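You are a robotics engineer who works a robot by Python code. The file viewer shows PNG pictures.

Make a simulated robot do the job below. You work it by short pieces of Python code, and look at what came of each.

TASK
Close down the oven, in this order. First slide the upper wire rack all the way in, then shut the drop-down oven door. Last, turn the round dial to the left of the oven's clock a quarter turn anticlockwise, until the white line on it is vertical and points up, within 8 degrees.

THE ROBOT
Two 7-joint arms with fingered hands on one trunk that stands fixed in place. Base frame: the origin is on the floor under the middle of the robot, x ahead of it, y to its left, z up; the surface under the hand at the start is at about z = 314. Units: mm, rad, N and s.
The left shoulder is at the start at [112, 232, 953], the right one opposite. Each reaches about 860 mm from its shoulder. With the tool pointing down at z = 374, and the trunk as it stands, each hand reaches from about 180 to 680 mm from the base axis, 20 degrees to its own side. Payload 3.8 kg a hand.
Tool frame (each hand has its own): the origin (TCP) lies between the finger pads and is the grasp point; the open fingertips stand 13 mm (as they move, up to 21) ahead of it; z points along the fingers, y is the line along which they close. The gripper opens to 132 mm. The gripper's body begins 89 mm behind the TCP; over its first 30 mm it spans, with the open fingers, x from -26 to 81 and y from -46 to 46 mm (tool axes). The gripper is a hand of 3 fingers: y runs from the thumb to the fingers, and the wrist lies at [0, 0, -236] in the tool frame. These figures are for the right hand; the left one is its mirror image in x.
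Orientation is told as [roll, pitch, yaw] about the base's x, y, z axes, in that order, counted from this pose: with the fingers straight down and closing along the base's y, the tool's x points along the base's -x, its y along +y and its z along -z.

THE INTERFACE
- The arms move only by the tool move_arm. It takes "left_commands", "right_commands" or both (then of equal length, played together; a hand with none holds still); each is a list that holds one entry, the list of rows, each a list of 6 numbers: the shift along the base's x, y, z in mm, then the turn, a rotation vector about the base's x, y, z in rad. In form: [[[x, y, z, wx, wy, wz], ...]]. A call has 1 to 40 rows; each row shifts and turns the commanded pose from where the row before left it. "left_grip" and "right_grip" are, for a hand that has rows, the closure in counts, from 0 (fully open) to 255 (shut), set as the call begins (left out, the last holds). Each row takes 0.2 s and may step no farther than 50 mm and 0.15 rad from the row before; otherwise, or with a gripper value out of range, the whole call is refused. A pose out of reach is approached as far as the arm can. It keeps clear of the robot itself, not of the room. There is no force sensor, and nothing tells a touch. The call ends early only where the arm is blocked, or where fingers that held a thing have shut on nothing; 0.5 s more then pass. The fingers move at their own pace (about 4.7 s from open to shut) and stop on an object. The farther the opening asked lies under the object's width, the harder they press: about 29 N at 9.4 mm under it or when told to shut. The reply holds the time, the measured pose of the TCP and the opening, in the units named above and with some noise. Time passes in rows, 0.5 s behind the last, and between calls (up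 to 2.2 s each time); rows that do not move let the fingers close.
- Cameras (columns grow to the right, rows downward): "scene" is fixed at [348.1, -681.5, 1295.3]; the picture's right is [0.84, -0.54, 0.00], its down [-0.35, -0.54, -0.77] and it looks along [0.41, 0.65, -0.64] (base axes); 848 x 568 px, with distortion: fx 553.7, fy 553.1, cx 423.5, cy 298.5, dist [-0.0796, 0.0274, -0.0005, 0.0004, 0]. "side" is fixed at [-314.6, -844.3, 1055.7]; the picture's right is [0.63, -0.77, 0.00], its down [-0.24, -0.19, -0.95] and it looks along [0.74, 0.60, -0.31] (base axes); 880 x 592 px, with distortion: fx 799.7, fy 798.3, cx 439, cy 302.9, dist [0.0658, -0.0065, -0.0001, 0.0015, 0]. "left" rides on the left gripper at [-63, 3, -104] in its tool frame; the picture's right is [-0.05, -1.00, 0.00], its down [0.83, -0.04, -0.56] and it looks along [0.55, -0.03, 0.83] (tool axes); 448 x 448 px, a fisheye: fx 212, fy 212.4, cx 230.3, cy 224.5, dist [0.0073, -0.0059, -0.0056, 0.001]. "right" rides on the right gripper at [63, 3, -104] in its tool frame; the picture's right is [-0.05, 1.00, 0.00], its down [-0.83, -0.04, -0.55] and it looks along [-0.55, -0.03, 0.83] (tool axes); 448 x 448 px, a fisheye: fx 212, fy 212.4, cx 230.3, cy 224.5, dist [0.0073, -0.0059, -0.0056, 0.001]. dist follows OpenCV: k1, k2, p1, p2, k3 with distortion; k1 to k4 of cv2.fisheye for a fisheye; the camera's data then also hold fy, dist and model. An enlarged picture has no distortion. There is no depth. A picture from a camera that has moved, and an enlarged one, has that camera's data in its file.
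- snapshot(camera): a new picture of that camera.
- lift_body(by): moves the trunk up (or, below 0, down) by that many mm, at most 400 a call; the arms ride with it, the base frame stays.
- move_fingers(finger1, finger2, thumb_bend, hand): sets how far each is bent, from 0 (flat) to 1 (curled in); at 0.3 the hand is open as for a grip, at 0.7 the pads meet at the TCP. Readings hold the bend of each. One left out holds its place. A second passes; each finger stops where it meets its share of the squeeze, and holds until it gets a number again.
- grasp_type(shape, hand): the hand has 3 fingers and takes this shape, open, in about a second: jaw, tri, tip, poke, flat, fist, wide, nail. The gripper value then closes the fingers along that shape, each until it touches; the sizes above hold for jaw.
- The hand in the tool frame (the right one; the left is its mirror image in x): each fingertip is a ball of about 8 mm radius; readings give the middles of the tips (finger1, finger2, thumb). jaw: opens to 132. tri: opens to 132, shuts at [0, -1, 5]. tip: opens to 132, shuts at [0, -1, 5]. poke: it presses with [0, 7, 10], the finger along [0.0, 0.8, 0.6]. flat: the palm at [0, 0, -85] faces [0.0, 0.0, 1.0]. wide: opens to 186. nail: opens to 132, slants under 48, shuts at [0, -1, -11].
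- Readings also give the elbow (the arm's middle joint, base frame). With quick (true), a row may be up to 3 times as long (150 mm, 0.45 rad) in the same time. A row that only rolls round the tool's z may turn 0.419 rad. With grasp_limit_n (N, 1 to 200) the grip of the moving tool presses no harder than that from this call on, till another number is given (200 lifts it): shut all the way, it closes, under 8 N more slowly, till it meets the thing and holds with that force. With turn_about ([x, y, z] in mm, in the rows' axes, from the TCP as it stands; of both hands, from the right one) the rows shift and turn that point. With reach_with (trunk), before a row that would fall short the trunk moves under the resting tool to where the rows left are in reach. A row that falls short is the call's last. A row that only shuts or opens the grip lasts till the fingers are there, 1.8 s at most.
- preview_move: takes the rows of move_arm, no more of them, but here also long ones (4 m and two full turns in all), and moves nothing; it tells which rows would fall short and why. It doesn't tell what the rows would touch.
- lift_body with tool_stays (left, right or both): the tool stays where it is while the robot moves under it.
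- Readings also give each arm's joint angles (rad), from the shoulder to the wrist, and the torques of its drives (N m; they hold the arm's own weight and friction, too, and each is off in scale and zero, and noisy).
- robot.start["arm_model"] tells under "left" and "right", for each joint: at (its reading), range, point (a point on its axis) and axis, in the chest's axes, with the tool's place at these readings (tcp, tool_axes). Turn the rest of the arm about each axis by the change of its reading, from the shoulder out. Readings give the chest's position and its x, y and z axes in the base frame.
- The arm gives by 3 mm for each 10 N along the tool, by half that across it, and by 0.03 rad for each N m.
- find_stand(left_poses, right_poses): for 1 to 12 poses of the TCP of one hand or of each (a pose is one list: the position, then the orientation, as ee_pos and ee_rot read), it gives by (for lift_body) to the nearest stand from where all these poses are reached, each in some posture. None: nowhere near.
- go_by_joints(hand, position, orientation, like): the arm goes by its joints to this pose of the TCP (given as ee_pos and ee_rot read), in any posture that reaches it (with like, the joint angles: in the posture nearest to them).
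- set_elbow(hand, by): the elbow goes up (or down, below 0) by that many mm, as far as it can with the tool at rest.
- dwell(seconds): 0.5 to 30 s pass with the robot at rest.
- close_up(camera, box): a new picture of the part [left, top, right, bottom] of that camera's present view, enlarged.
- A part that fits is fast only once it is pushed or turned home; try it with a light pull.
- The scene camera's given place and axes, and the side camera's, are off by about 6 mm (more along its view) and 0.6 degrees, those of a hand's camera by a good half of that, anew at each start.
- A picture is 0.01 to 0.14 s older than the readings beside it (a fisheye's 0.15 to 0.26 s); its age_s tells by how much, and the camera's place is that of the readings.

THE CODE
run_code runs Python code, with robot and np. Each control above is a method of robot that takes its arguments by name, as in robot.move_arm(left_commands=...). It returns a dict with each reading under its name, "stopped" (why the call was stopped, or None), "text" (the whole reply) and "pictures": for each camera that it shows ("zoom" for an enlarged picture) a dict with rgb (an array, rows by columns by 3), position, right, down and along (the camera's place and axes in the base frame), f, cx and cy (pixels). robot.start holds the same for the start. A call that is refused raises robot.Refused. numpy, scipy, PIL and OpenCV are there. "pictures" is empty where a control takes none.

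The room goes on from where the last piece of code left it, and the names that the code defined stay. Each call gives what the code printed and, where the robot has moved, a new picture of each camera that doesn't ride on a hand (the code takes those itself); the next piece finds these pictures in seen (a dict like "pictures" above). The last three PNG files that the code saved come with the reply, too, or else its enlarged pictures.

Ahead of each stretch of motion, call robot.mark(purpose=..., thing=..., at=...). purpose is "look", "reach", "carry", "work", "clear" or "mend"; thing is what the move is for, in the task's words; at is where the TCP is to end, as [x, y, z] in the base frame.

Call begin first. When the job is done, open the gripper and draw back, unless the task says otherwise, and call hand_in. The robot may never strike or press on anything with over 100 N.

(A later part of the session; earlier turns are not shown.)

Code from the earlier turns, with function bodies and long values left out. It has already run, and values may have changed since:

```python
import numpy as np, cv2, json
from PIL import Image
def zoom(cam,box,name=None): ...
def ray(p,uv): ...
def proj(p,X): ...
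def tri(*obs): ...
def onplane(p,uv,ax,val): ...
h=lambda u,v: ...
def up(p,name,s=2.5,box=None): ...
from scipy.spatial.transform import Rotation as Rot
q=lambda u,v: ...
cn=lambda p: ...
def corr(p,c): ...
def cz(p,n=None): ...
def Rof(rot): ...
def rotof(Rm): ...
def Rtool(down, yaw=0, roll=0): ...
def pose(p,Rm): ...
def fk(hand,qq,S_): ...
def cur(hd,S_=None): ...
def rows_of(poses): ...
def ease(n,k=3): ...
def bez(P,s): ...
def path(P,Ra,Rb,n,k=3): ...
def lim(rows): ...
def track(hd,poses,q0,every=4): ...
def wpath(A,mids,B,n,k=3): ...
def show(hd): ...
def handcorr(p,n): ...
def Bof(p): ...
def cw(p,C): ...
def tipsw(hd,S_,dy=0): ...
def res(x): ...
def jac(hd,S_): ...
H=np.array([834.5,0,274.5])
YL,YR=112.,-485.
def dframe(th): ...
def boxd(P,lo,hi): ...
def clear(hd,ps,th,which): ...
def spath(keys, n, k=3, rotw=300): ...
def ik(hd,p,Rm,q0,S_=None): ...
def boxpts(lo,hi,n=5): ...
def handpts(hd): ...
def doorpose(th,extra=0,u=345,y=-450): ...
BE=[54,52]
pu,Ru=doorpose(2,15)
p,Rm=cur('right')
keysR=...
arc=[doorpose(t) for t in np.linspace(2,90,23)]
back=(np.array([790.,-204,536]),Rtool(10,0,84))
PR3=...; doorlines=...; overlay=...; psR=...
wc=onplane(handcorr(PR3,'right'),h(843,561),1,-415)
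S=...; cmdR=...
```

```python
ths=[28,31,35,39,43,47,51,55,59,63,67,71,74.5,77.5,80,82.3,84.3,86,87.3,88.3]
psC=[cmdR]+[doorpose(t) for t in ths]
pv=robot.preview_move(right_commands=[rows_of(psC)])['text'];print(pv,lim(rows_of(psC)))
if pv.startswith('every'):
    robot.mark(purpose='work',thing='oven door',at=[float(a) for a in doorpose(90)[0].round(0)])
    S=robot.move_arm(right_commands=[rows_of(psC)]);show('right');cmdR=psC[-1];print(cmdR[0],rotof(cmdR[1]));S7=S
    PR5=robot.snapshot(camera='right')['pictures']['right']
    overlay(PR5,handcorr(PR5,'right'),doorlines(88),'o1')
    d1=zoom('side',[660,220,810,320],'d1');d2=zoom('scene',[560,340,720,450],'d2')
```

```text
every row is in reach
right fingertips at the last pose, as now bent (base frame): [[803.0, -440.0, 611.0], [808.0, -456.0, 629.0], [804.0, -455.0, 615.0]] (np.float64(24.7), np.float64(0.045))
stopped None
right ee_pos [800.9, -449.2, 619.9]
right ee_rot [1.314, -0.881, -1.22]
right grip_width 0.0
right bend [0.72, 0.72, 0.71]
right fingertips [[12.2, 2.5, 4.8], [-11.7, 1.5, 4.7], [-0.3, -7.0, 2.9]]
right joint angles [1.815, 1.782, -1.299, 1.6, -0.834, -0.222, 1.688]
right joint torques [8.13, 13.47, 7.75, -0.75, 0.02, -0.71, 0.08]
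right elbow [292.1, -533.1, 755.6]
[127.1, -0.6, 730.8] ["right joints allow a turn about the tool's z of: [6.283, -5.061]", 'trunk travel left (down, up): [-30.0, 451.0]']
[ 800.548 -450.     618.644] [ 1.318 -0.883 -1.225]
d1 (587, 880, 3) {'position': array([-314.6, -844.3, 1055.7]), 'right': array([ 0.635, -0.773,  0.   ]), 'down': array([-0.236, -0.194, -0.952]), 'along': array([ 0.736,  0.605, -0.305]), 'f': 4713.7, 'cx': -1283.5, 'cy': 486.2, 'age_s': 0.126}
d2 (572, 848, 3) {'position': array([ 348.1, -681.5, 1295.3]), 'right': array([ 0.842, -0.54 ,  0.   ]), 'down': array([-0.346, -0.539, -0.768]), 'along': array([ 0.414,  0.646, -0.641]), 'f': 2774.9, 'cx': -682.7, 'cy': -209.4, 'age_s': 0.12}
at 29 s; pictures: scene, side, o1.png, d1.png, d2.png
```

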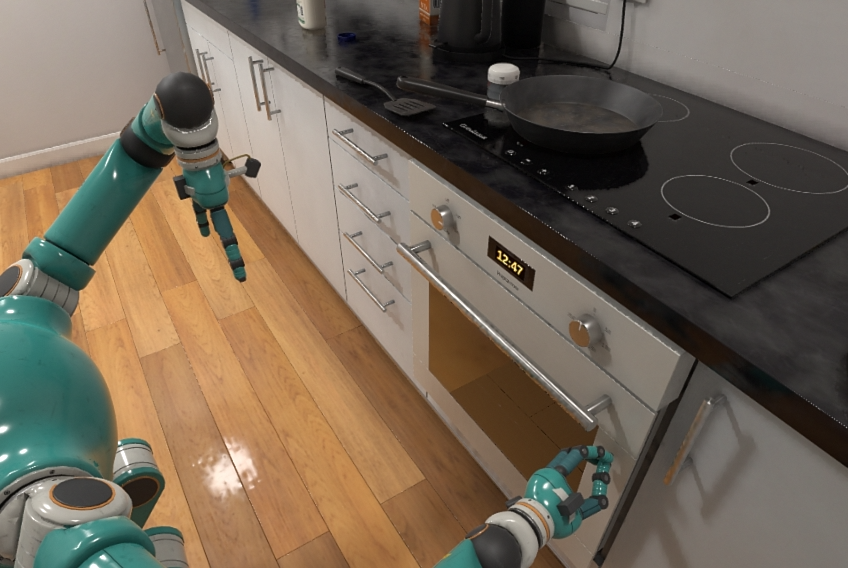

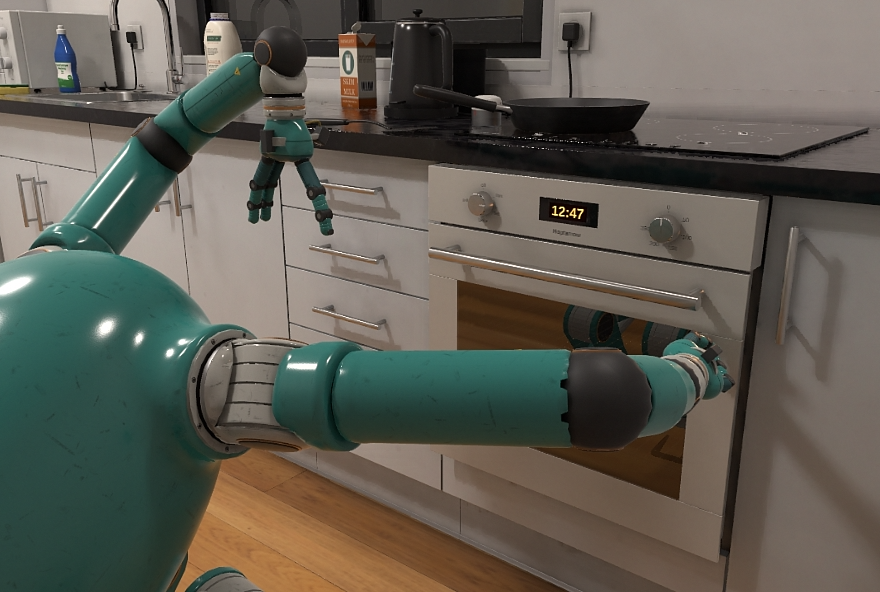

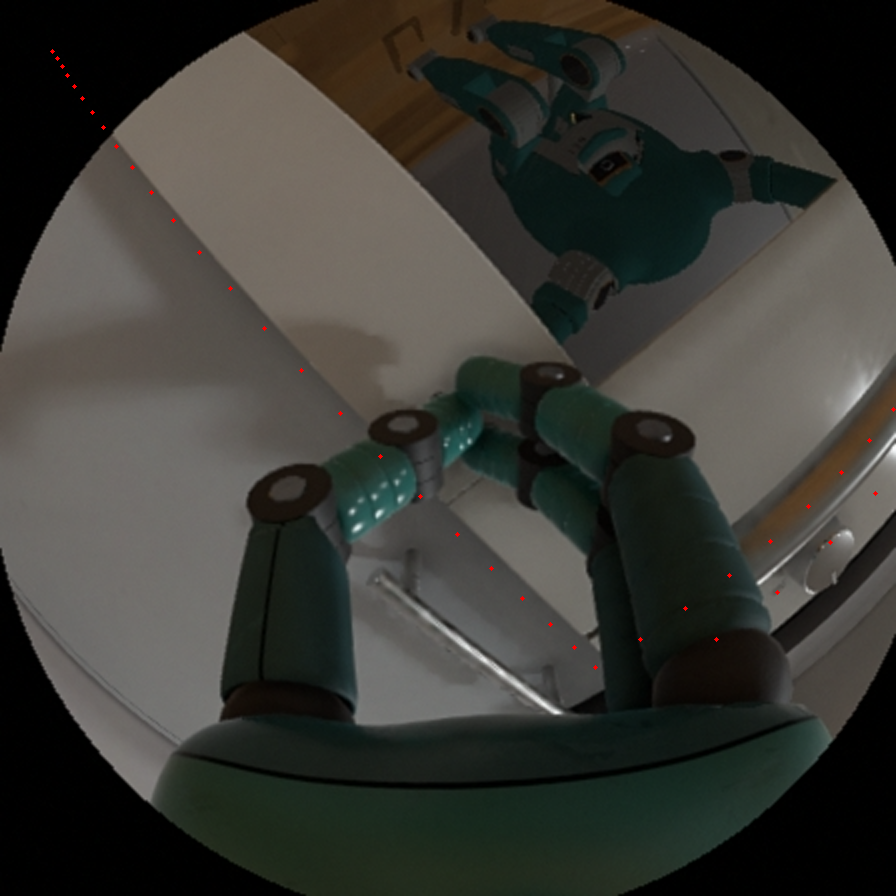

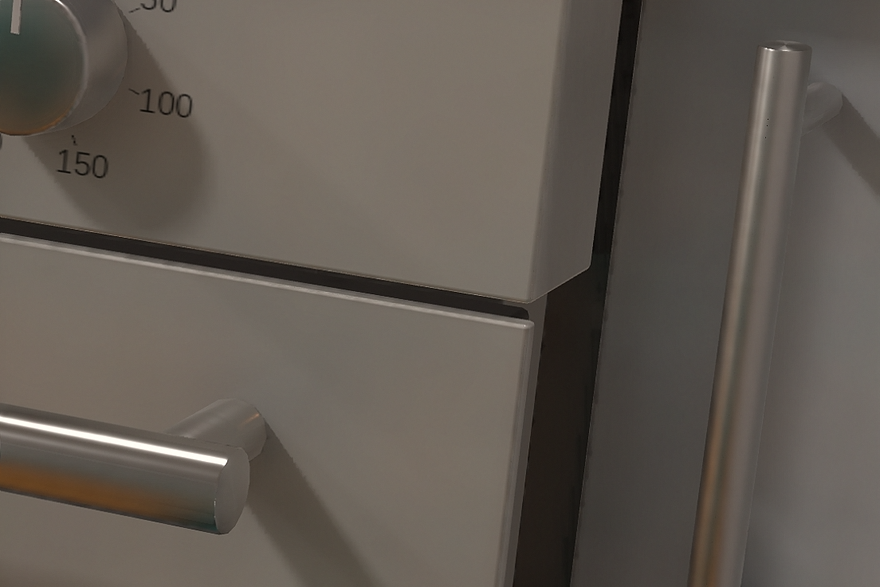

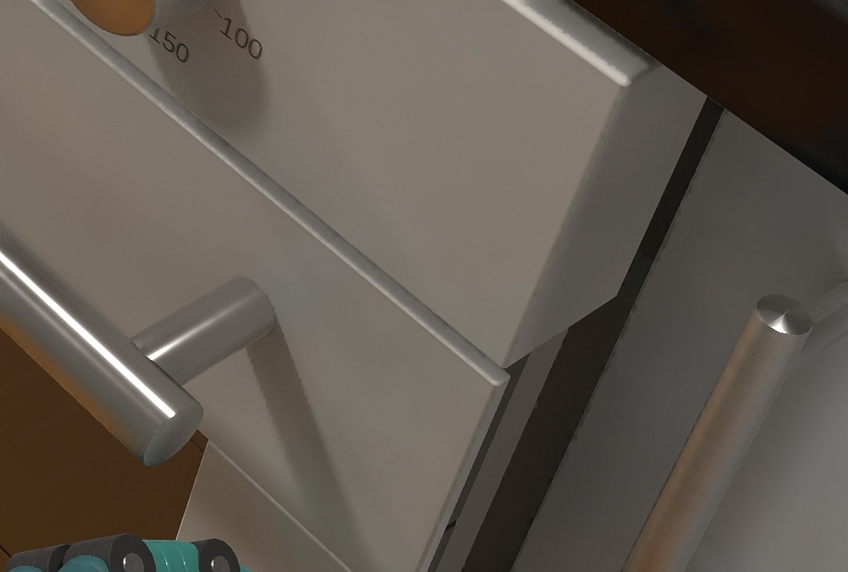

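```python
print('door top corner',tri((cz(d1),(527,325)),(cz(d2),(498,385))),'handle end',tri((cz(d1),(232,490)),(cz(d2),(174,436))))
k1=zoom('side',[450,175,515,230]);k2=zoom('scene',[415,190,470,245])
def circ(x,r,n=24,c=(-16,798.3)): a=np.linspace(0,2*np.pi,n,endpoint=False);return np.stack([np.full(n,x),c[0]+r*np.cos(a),c[1]+r*np.sin(a)],1)
overlay(k1,cz(k1),[circ(803.5,19),circ(826,21)],'k1',1);overlay(k2,cz(k2),[circ(803.5,19),circ(826,21)],'k2',1)
for r0 in (35,45):
    preL=(np.array([765,-16,798.3]),Rtool(0,0,r0))
    psL=wpath(cur('left'),[[470,5,815]],preL,18)
    ex=[(np.array([803,-16,798.3]),Rtool(0,0,r0-a)) for a in (0,30,60,100)]+[(np.array([680,-10,798.3]),Rtool(0,0,r0-90))]
    print(r0,lim(rows_of(psL)),robot.preview_move(left_commands=[rows_of(psL+ex)])['text'].split('\n')[0])
_=track('left',psL+ex,S['left_joint angles'],2)
```

```text
door top corner (array([ 826.7, -483.5,  745.9]), [0.1, 0.1]) handle end (array([ 776. , -433.7,  706.3]), [0.2, 0.2])
None (587, 880, 3) {'position': array([-314.6, -844.3, 1055.7]), 'right': array([ 0.635, -0.773,  0.   ]), 'down': array([-0.236, -0.194, -0.952]), 'along': array([ 0.736,  0.605, -0.305]), 'f': 8538.2, 'cx': -23.4, 'cy': 1365.6, 'age_s': 0.126}
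None (572, 848, 3) {'position': array([ 348.1, -681.5, 1295.3]), 'right': array([ 0.842, -0.54 ,  0.   ]), 'down': array([-0.346, -0.539, -0.768]), 'along': array([ 0.414,  0.646, -0.641]), 'f': 5719.0, 'cx': 227.1, 'cy': 1125.0, 'age_s': 0.12}
35 (np.float64(26.6), np.float64(0.108)) every row is in reach
45 (np.float64(26.4), np.float64(0.112)) every row is in reach
0 [466.  76. 812.] [ 2.91  1.02 -1.15  1.7  -0.94  2.01 -0.06] 0.0 elbow [428. 337. 906.] wrist [ 466.   77. 1048.]
2 [485.  79. 798.] [ 2.89  1.02 -1.16  1.74 -1.04  2.   -0.11] 0.0 elbow [430. 338. 901.] wrist [ 466.   72. 1034.]
4 [530.  83. 774.] [ 2.86  1.02 -1.21  1.81 -1.27  1.96 -0.24] 0.0 elbow [436. 339. 892.] wrist [ 468.   62. 1001.]
6 [576.  83. 757.] [ 2.83  1.01 -1.27  1.87 -1.51  1.9  -0.34] 0.0 elbow [441. 337. 885.] wrist [470.  51. 966.]
8 [620.  77. 749.] [ 2.81  1.   -1.35  1.92 -1.76  1.83 -0.42] 0.0 elbow [446. 332. 878.] wrist [473.  39. 931.]
10 [659.  65. 750.] [ 2.8   0.97 -1.43  1.94 -2.    1.75 -0.48] 0.0 elbow [451. 324. 873.] wrist [478.  28. 896.]
12 [694.  47. 756.] [ 2.79  0.93 -1.52  1.94 -2.25  1.68 -0.51] 0.0 elbow [457. 313. 868.] wrist [485.  15. 863.]
14 [724.  24. 768.] [ 2.78  0.88 -1.61  1.91 -2.49  1.6  -0.53] 0.0 elbow [464. 298. 863.] wrist [497.   2. 830.]
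16 [752.  -4. 786.] [ 2.77  0.82 -1.69  1.83 -2.71  1.52 -0.54] 0.0 elbow [469. 280. 858.] wrist [516. -11. 805.]
18 [765. -16. 798.] [ 2.77  0.8  -1.72  1.78 -2.8   1.47 -0.55] 0.0 elbow [471. 272. 857.] wrist [529. -16. 798.]
20 [803. -16. 798.] [ 2.67  0.78 -1.62  1.63 -2.86  1.38 -0.12] 0.0 elbow [481. 269. 829.] wrist [567. -16. 798.]
22 [803. -16. 798.] [ 2.67  0.78 -1.62  1.63 -2.86  1.38  1.1 ] 0.0 elbow [481. 269. 829.] wrist [567. -16. 798.]
23 [680. -10. 798.] [ 2.78  0.83 -1.64  2.07 -2.76  1.74  1.04] 0.0 elbow [467. 281. 863.] wrist [444. -10. 798.]
at 29 s; pictures: scene, side, k1.png, k2.png
```

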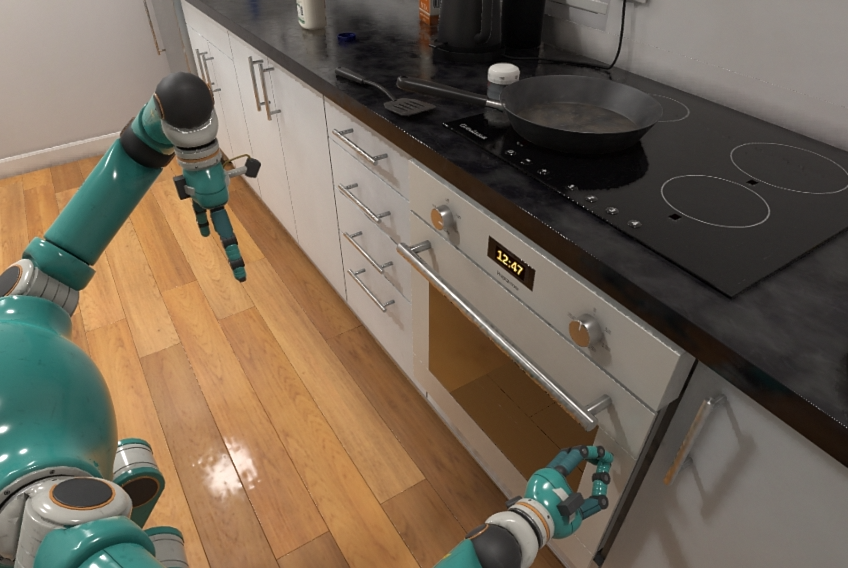

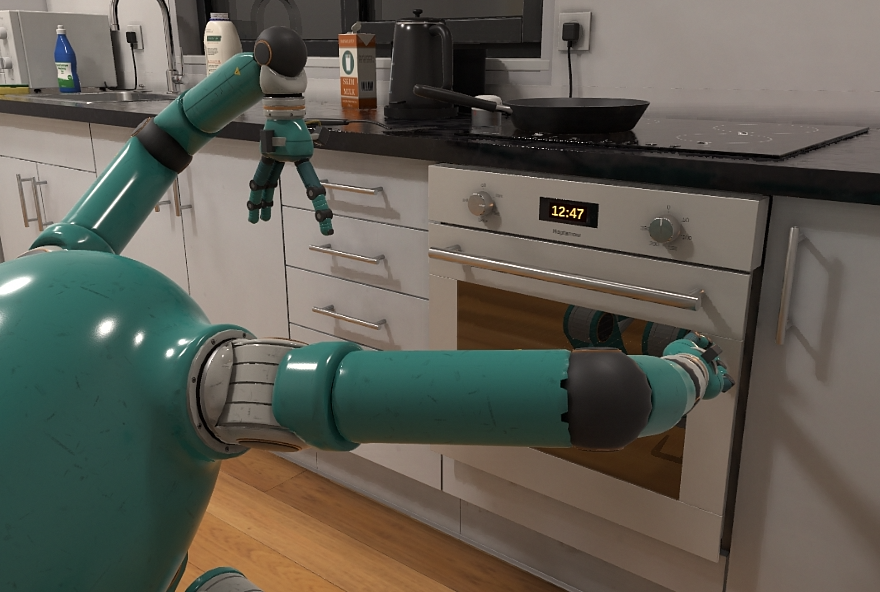

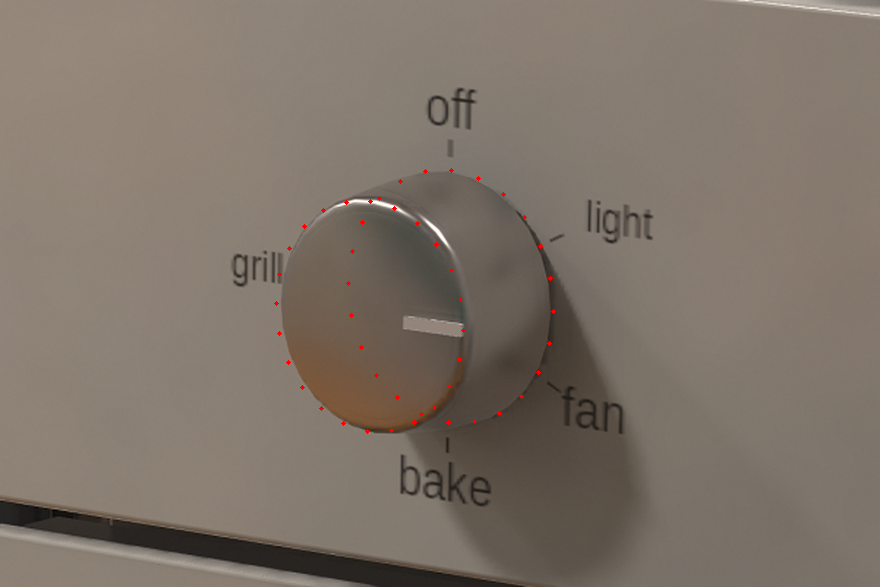

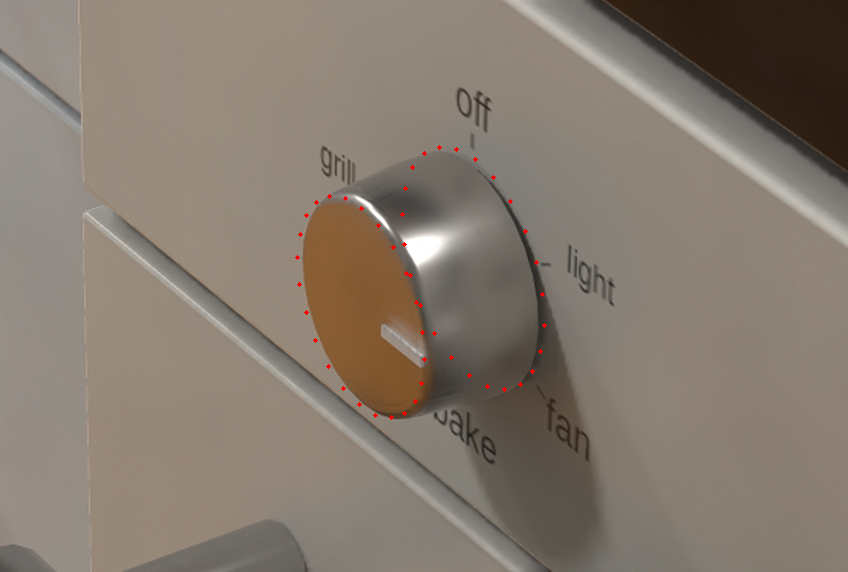

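```python
parkR=(np.array([630.,-470,585]),cmdR[1])
psD=path([cmdR[0],parkR[0]],cmdR[1],parkR[1],8,2)
preL=(np.array([768,-16,798.3]),Rtool(0,0,0))
psL=wpath(cur('left'),[[470,5,815]],preL,17)
ex=[(np.array([803,-16,798.3]),Rtool(0,0,-a)) for a in (0,30,60,100)]+[(np.array([680,-10,798.3]),Rtool(0,0,-90))]
a=robot.preview_move(right_commands=[rows_of(psD)])['text'];b=robot.preview_move(left_commands=[rows_of(psL+ex)])['text'];print(a,b,lim(rows_of(psL)))
if a.startswith('every') and b.startswith('every'):
    robot.mark(purpose='clear',thing='oven door',at=[630,-470,585])
    S=robot.move_arm(right_commands=[rows_of(psD)],right_grip=0);print(S['stopped'],S['right_ee_pos']);cmdR=parkR
    psL=wpath(cur('left'),[[470,5,815]],preL,17)
    robot.mark(purpose='reach',thing='dial to the left of the clock',at=[802,-16,798])
    S=robot.move_arm(left_commands=[rows_of(psL)],left_grip=140);show('left');cmdL=preL;S8=S
    PL1=robot.snapshot(camera='left')['pictures']['left']
    lz=zoom('left',[150,125,300,275])
    ln=[circ(804,19),circ(826,21),tipsw('left',S)]
    overlay(lz,handcorr(lz,'left'),ln,'o1')
    k3=zoom('side',[410,165,520,240]);k4=zoom('scene',[380,180,480,260])
    overlay(k3,cz(k3),ln[2:],'k1',1);overlay(k4,cz(k4),ln[2:],'k2',1)
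```

```text
every row is in reach
right fingertips at the last pose, as now bent (base frame): [[633.0, -461.0, 576.0], [638.0, -476.0, 595.0], [634.0, -476.0, 580.0]] every row is in reach
left fingertips at the last pose, as now bent (base frame): [[685.0, 1.0, 724.0], [685.0, -23.0, 724.0], [685.0, -11.0, 873.0]] (np.float64(29.3), np.float64(0.109))
None [630.0, -471.6, 586.0]
stopped None
left ee_pos [768.8, -18.6, 798.5]
left ee_rot [-2.142, -1.567, 2.144]
left grip_width 59.0
left bend [0.52, 0.52, 0.52]
left fingertips [[-11.8, 36.8, 5.5], [12.9, 37.4, 5.1], [0.1, -39.2, 4.0]]
left joint angles [2.681, 0.794, -1.599, 1.754, -2.854, 1.489, 0.145]
left joint torques [24.51, 2.0, 3.87, -1.68, -0.69, 0.06, -0.03]
left elbow [477.6, 272.4, 828.8]
[126.8, 0.8, 729.0] ["left joints allow a turn about the tool's z of: [3.316, -2.793]", 'trunk travel left (down, up): [-30.0, 451.0]']
None (448, 448, 3) {'position': array([666.6, -14.4, 861.2]), 'right': array([ 0.003, -0.999,  0.056]), 'down': array([-0.554, -0.048, -0.831]), 'along': array([ 0.833, -0.028, -0.553]), 'f': 559.7, 'cx': 241.3, 'cy': 302.0, 'age_s': 0.179}
None (587, 880, 3) {'position': array([-314.6, -844.3, 1055.7]), 'right': array([ 0.635, -0.773,  0.   ]), 'down': array([-0.236, -0.194, -0.952]), 'along': array([ 0.736,  0.605, -0.305]), 'f': 6260.7, 'cx': 237.0, 'cy': 1079.2, 'age_s': 0.114}
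None (572, 848, 3) {'position': array([ 348.1, -681.5, 1295.3]), 'right': array([ 0.842, -0.54 ,  0.   ]), 'down': array([-0.346, -0.539, -0.768]), 'along': array([ 0.414,  0.646, -0.641]), 'f': 3928.3, 'cx': 377.9, 'cy': 845.3, 'age_s': 0.108}
at 35 s; pictures: scene, side, o1.png, k1.png, k2.png
```

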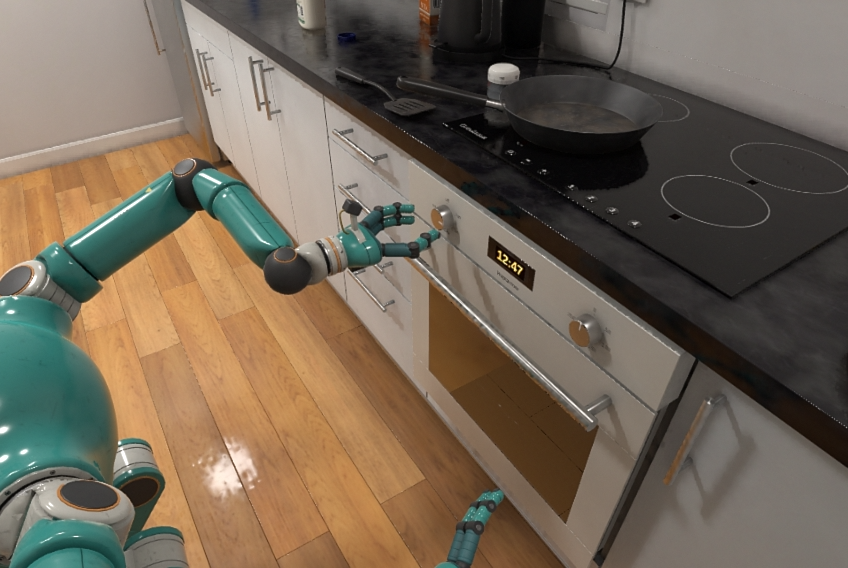

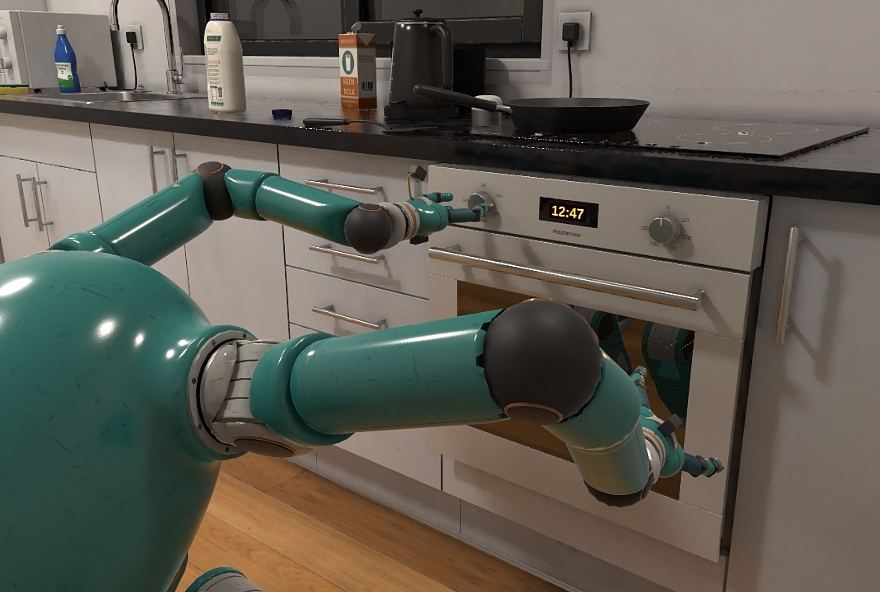

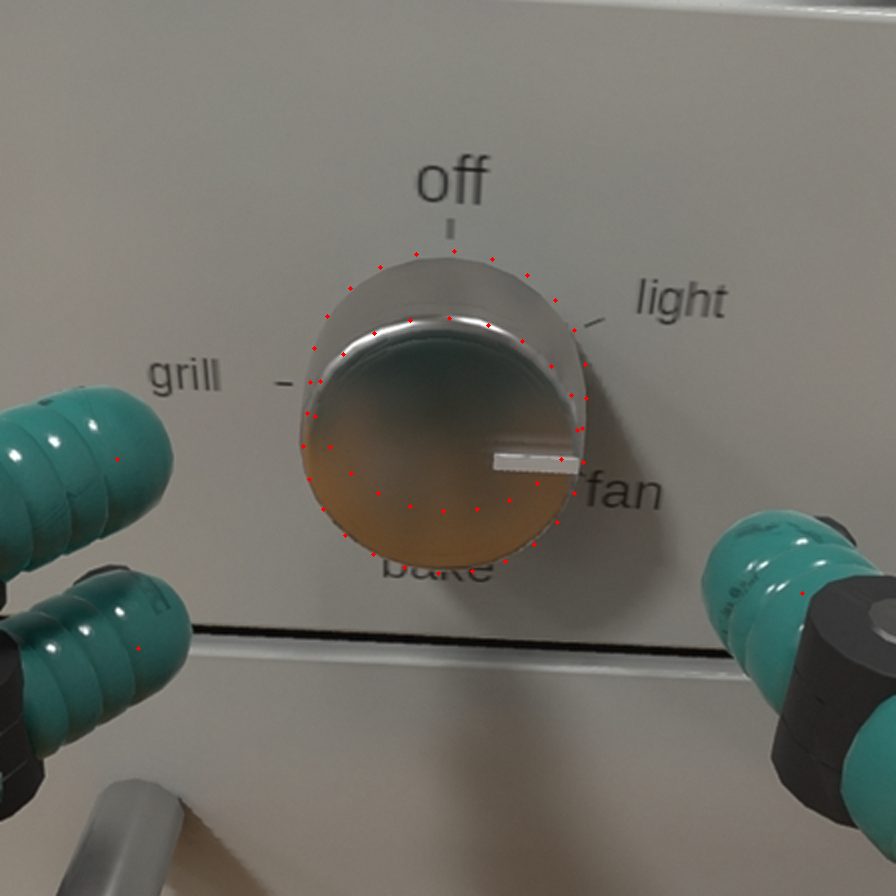

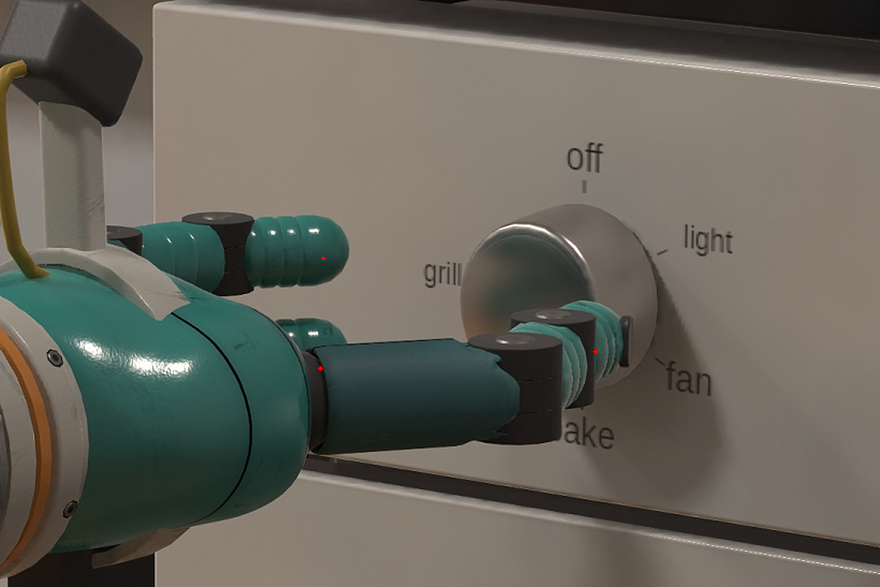

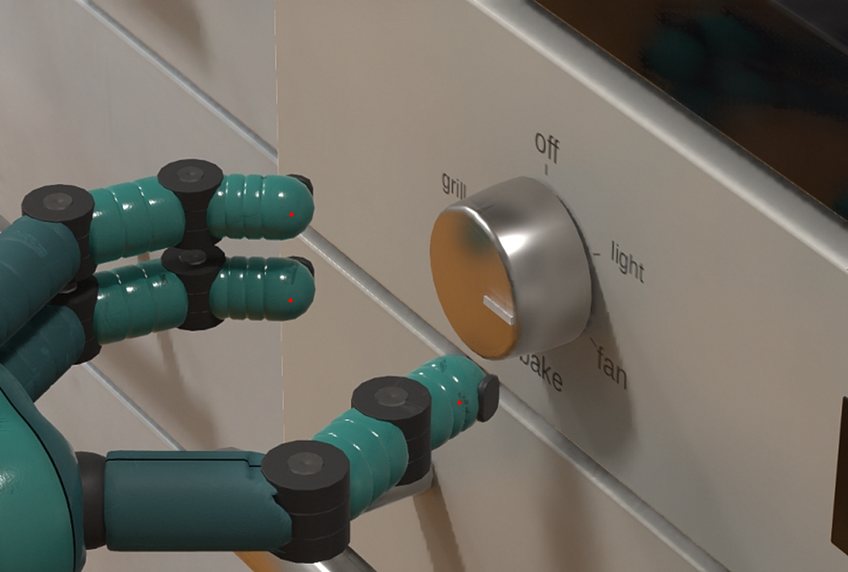

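```python
d=np.array([40.7,1.0,-1.8])
rows=[list(map(float,d*w))+[0,0,0] for w in (.18,.3,.26,.17,.09)]
pv=robot.preview_move(left_commands=[rows+[[0,0,0,-1.7,0,0]]])['text'];print(pv)
if pv.startswith('every'):
    robot.mark(purpose='reach',thing='dial to the left of the clock',at=[809.5,-17.5,796.7])
    S=robot.move_arm(left_commands=[rows]);show('left')
    if not S['stopped'] and np.linalg.norm(cur('left')[0]-[809.5,-17.4,796.7])<3:
        S=robot.move_arm(left_commands=[[[0,0,0,0,0,0]]],left_grip=255,grasp_limit_n=20);show('left');S9=S
    lz2=zoom('left',[150,140,300,290]);up(lz2,'o1',2)
    k3=zoom('side',[430,165,530,240],'k1');k4=zoom('scene',[390,180,480,255],'k2')
```

```text
every row is in reach
left fingertips at the last pose, as now bent (base frame): [[814.0, -9.0, 758.0], [814.0, -33.0, 761.0], [813.0, -11.0, 835.0]]
stopped None
left ee_pos [808.8, -16.9, 793.9]
left ee_rot [-1.83, -1.567, 1.834]
left grip_width 59.0
left bend [0.52, 0.52, 0.52]
left fingertips [[-11.8, 36.8, 5.5], [12.9, 37.4, 5.1], [0.1, -39.2, 4.0]]
left joint angles [2.669, 0.761, -1.653, 1.602, -2.869, 1.36, 0.168]
left joint torques [25.43, 2.17, 4.24, -1.66, -0.69, 0.1, 0.01]
left elbow [480.2, 263.8, 832.8]
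[125.1, -0.2, 735.3] ["left joints allow a turn about the tool's z of: [3.316, -2.793]", 'trunk travel left (down, up): [-35.0, 446.0]']
stopped None
left ee_pos [808.9, -17.3, 794.0]
left ee_rot [-1.924, -1.567, 1.929]
left grip_width 32.7
left bend [0.6, 0.62, 0.6]
left fingertips [[-12.5, 23.6, 4.6], [11.4, 22.1, 4.6], [0.3, -24.6, 4.0]]
left joint angles [2.669, 0.761, -1.653, 1.602, -2.869, 1.36, 0.168]
left joint torques [25.79, 2.33, 4.34, -1.71, -0.67, 0.3, -0.05]
left elbow [480.2, 263.8, 832.8]
[125.1, -0.3, 735.3] ["left joints allow a turn about the tool's z of: [3.316, -2.793]", 'trunk travel left (down, up): [-35.0, 446.0]']
None (448, 448, 3) {'position': array([703.8, -15. , 857.3]), 'right': array([ 0.004, -0.999,  0.055]), 'down': array([-0.554, -0.048, -0.831]), 'along': array([ 0.833, -0.027, -0.553]), 'f': 572.4, 'cx': 241.1, 'cy': 254.5, 'age_s': 0.19}
k1 (587, 880, 3) {'position': array([-314.6, -844.3, 1055.7]), 'right': array([ 0.635, -0.773,  0.   ]), 'down': array([-0.236, -0.194, -0.952]), 'along': array([ 0.736,  0.605, -0.305]), 'f': 6260.7, 'cx': 119.9, 'cy': 1079.2, 'age_s': 0.124}
k2 (572, 848, 3) {'position': array([ 348.1, -681.5, 1295.3]), 'right': array([ 0.842, -0.54 ,  0.   ]), 'down': array([-0.346, -0.539, -0.768]), 'along': array([ 0.414,  0.646, -0.641]), 'f': 4186.8, 'cx': 336.9, 'cy': 900.9, 'age_s': 0.118}
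at 38 s; pictures: scene, side, o1.png, k1.png, k2.png
```

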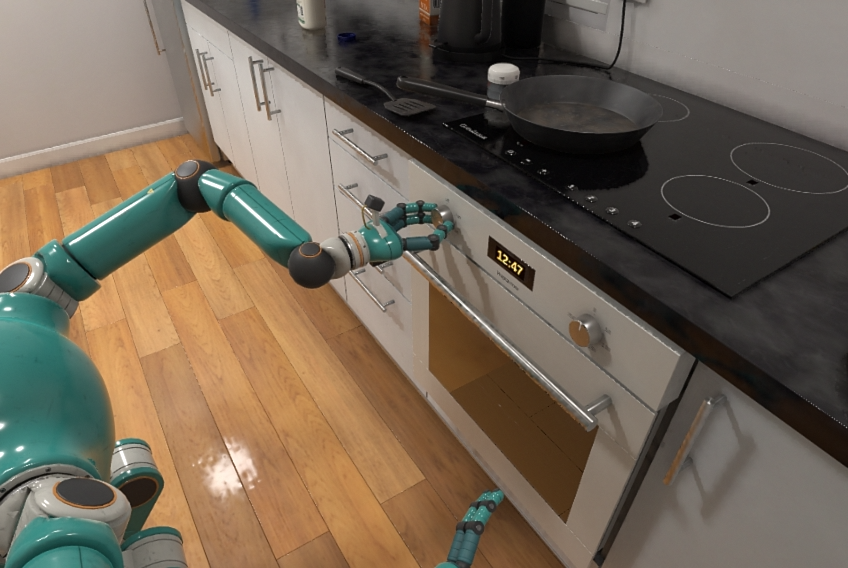

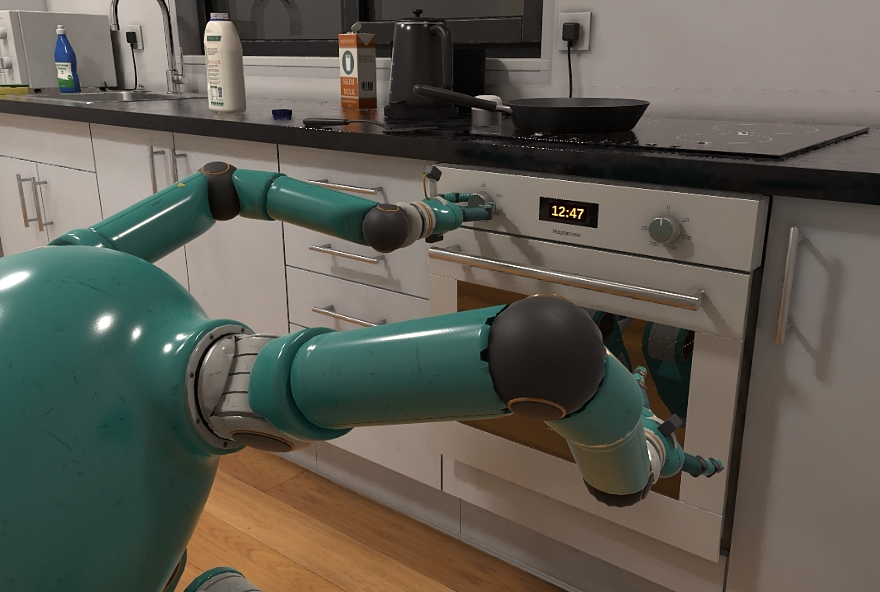

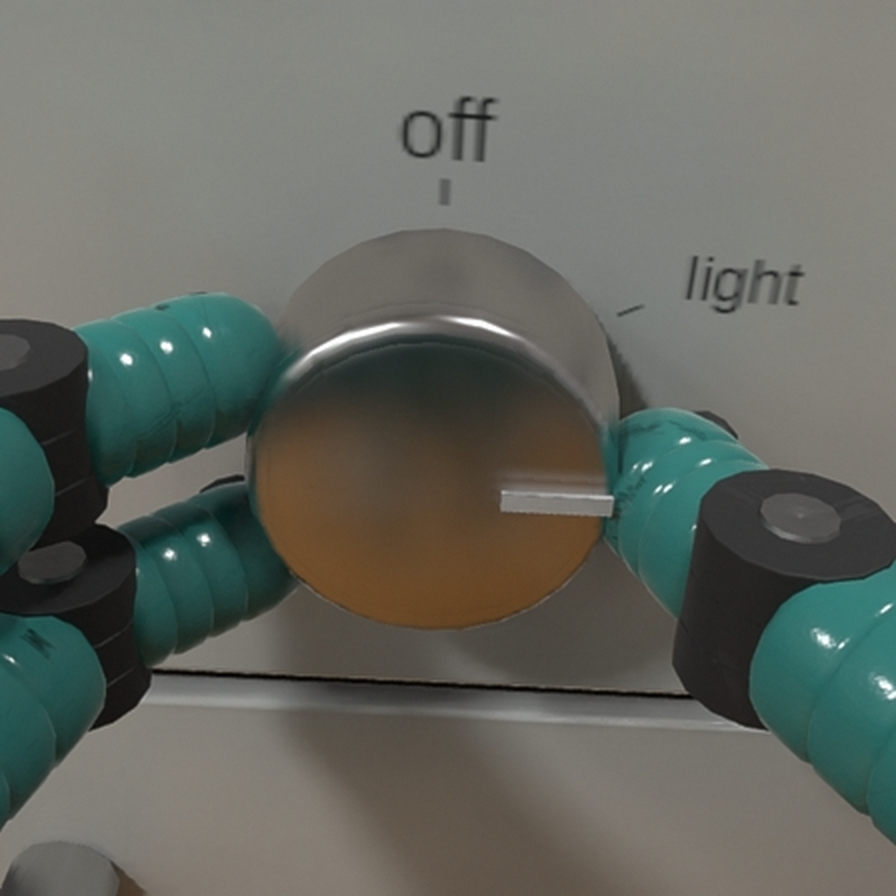

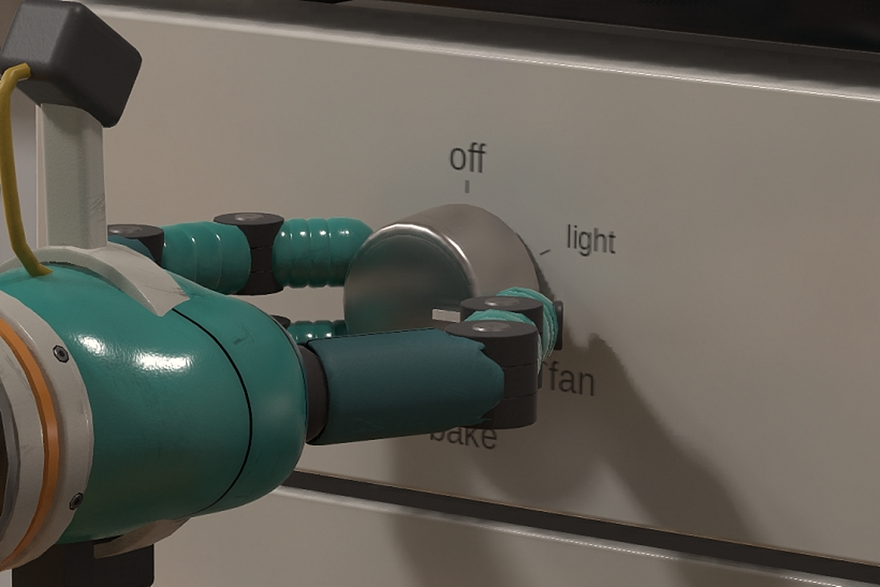

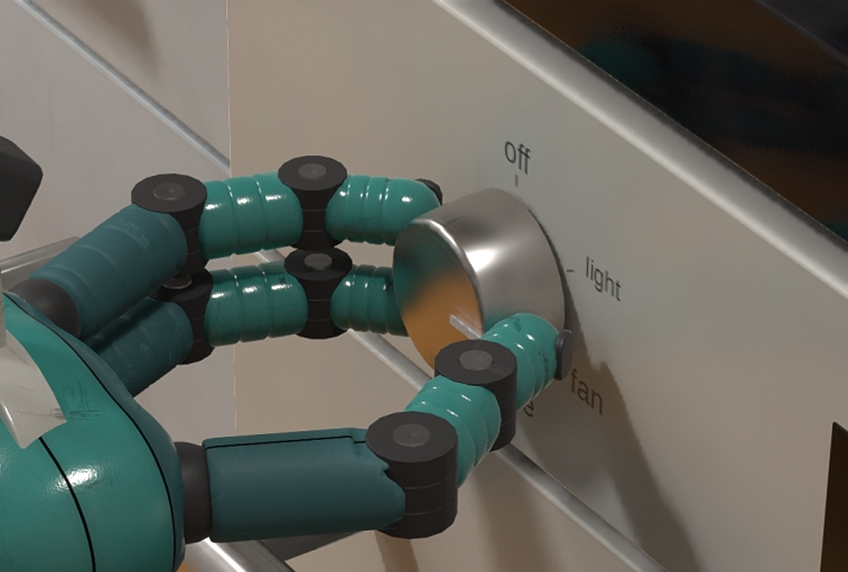

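```python
e=np.diff(ease(13,2))*np.radians(90.5);print(e.max())
rows=[[0,0,0,-float(a),0,0] for a in e]
robot.mark(purpose='work',thing='dial to the left of the clock',at=[809,-17.5,796])
S=robot.move_arm(left_commands=[rows],turn_about=[0,0.7,1.3]);show('left');S10=S
print(np.degrees(Rot.from_matrix(cur('left')[1]@cur('left',S9)[1].T).as_rotvec()))
lz3=zoom('left',[150,140,300,290]);up(lz3,'o1',2)
k5=zoom('side',[450,175,515,230],'k1');k6=zoom('scene',[415,190,470,245],'k2')
```

```text
0.13855464675919907
stopped None
left ee_pos [808.0, -18.0, 799.0]
left ee_rot [-1.567, 0.012, 1.567]
left grip_width 31.3
left bend [0.6, 0.61, 0.6]
left fingertips [[-12.2, 25.3, 4.7], [11.6, 23.3, 5.4], [-0.6, -23.5, 4.1]]
left joint angles [2.672, 0.768, -1.634, 1.604, -2.859, 1.351, 1.723]
left joint torques [27.02, 4.62, 4.75, -2.74, -0.97, 0.93, 0.04]
left elbow [480.6, 266.9, 833.1]
[126.9, 0.5, 732.4] ["left joints allow a turn about the tool's z of: [4.887, -1.222]", 'trunk travel left (down, up): [-35.0, 446.0]']
[-90.484   0.177  -0.284]
None (448, 448, 3) {'position': array([705.1,  45.5, 794.9]), 'right': array([0.003, 0.063, 0.998]), 'down': array([-0.559, -0.828,  0.054]), 'along': array([ 0.829, -0.558,  0.033]), 'f': 572.4, 'cx': 241.1, 'cy': 254.5, 'age_s': 0.183}
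k1 (587, 880, 3) {'position': array([-314.6, -844.3, 1055.7]), 'right': array([ 0.635, -0.773,  0.   ]), 'down': array([-0.236, -0.194, -0.952]), 'along': array([ 0.736,  0.605, -0.305]), 'f': 8538.2, 'cx': -23.4, 'cy': 1365.6, 'age_s': 0.118}
k2 (572, 848, 3) {'position': array([ 348.1, -681.5, 1295.3]), 'right': array([ 0.842, -0.54 ,  0.   ]), 'down': array([-0.346, -0.539, -0.768]), 'along': array([ 0.414,  0.646, -0.641]), 'f': 5719.0, 'cx': 227.1, 'cy': 1125.0, 'age_s': 0.112}
at 41 s; pictures: scene, side, o1.png, k1.png, k2.png
```

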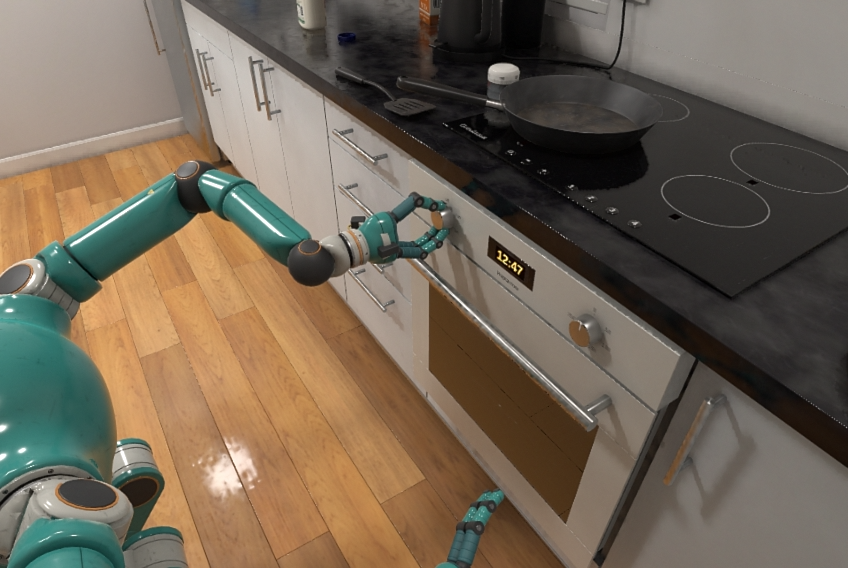

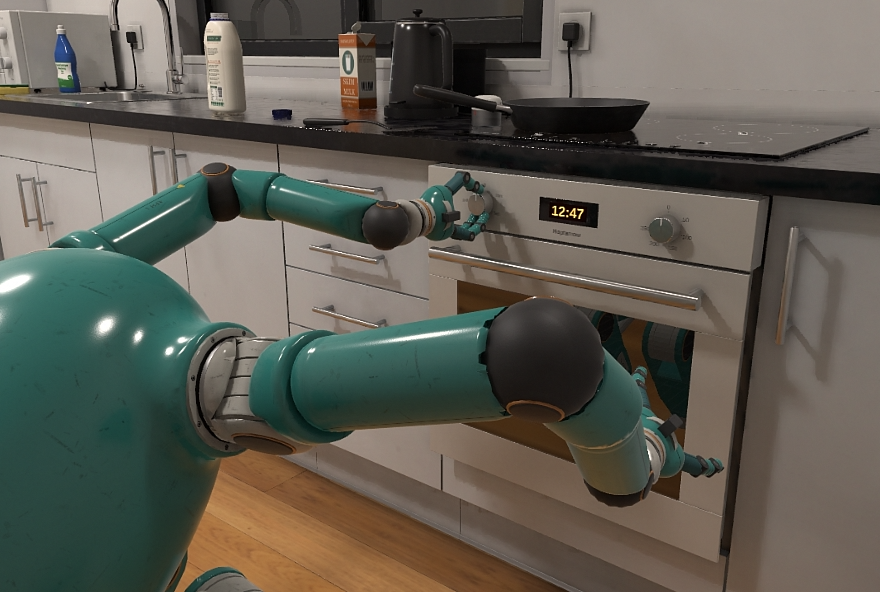

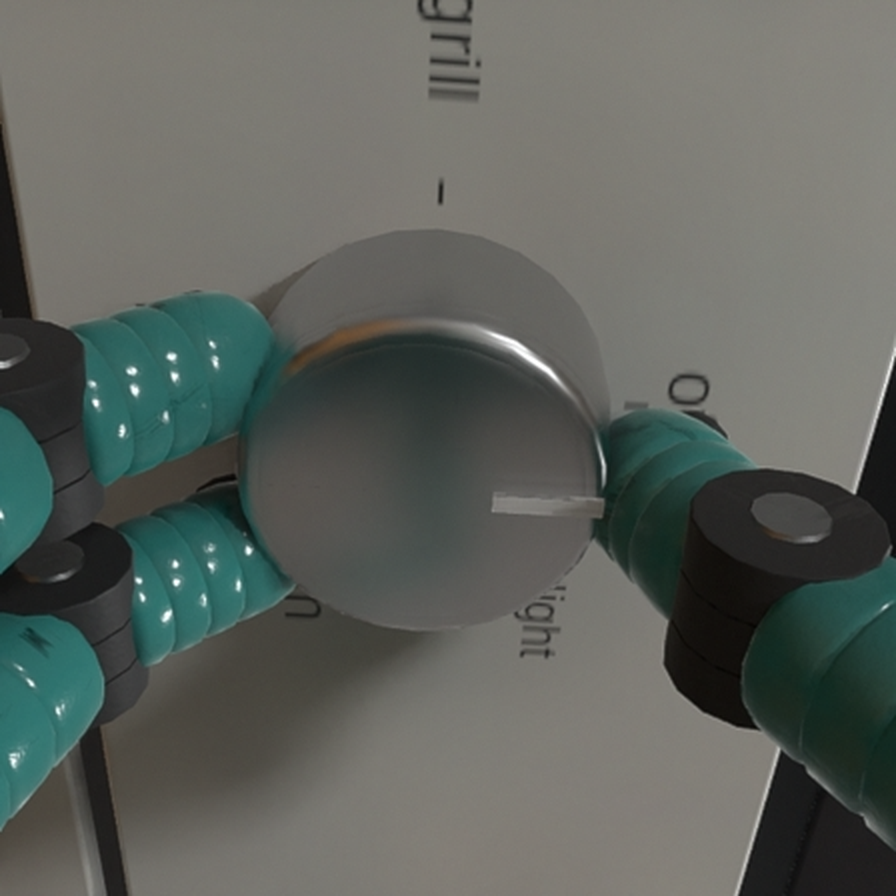

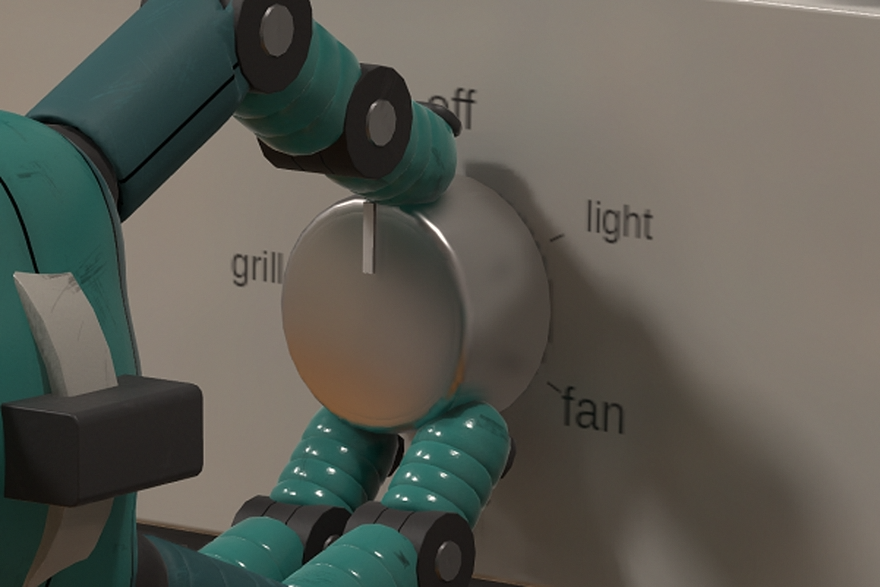

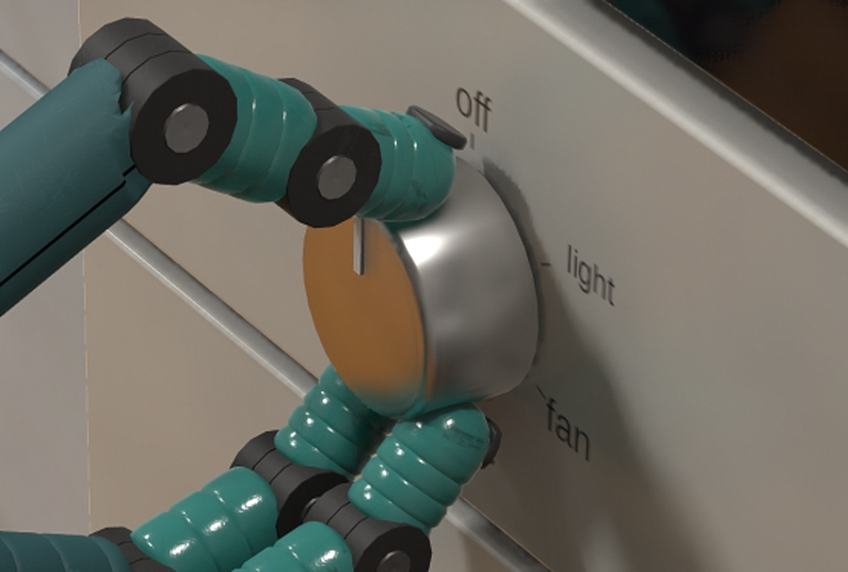

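```python
robot.mark(purpose='clear',thing='dial to the left of the clock',at=[668,-8,806])
S=robot.move_arm(left_commands=[[[0,0,0,0,0,0]]],left_grip=145);print(S['stopped'],S['left_grip_width'])
rows=[list(map(float,np.array([-140,10,8.])*w))+[0,0,0] for w in np.diff(ease(8,2))]
pv=robot.preview_move(left_commands=[rows])['text'];print(pv)
if S['left_grip_width']>50 and pv.startswith('every'):
    S=robot.move_arm(left_commands=[rows],left_grip=0);show('left')
k7=zoom('side',[450,175,515,230],'k1');k8=zoom('scene',[415,190,470,245],'k2');k9=zoom('side',[620,170,800,310],'k3')
```

```text
None 56.9
every row is in reach
left fingertips at the last pose, as now bent (base frame): [[674.0, 5.0, 770.0], [674.0, -19.0, 770.0], [673.0, -6.0, 844.0]]
stopped None
left ee_pos [667.5, -5.2, 807.8]
left ee_rot [-1.569, 0.011, 1.569]
left grip_width 132.0
left bend [0.3, 0.3, 0.29]
left fingertips [[-12.1, 74.5, 5.0], [11.4, 73.6, 6.6], [0.4, -75.7, 4.7]]
left joint angles [2.744, 0.843, -1.571, 2.112, -2.773, 1.787, 1.787]
left joint torques [21.53, 1.65, 4.13, -1.83, -0.57, 0.01, -0.06]
left elbow [466.0, 285.3, 857.3]
[126.2, -0.6, 734.4] ["left joints allow a turn about the tool's z of: [4.887, -1.222]", 'trunk travel left (down, up): [-35.0, 446.0]']
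k1 (587, 880, 3) {'position': array([-314.6, -844.3, 1055.7]), 'right': array([ 0.635, -0.773,  0.   ]), 'down': array([-0.236, -0.194, -0.952]), 'along': array([ 0.736,  0.605, -0.305]), 'f': 8538.2, 'cx': -23.4, 'cy': 1365.6, 'age_s': 0.128}
k2 (572, 848, 3) {'position': array([ 348.1, -681.5, 1295.3]), 'right': array([ 0.842, -0.54 ,  0.   ]), 'down': array([-0.346, -0.539, -0.768]), 'along': array([ 0.414,  0.646, -0.641]), 'f': 5719.0, 'cx': 227.1, 'cy': 1125.0, 'age_s': 0.122}
k3 (587, 880, 3) {'position': array([-314.6, -844.3, 1055.7]), 'right': array([ 0.635, -0.773,  0.   ]), 'down': array([-0.236, -0.194, -0.952]), 'along': array([ 0.736,  0.605, -0.305]), 'f': 3364.9, 'cx': -687.0, 'cy': 556.8, 'age_s': 0.128}
at 45 s; pictures: scene, side, k1.png, k2.png, k3.png
```

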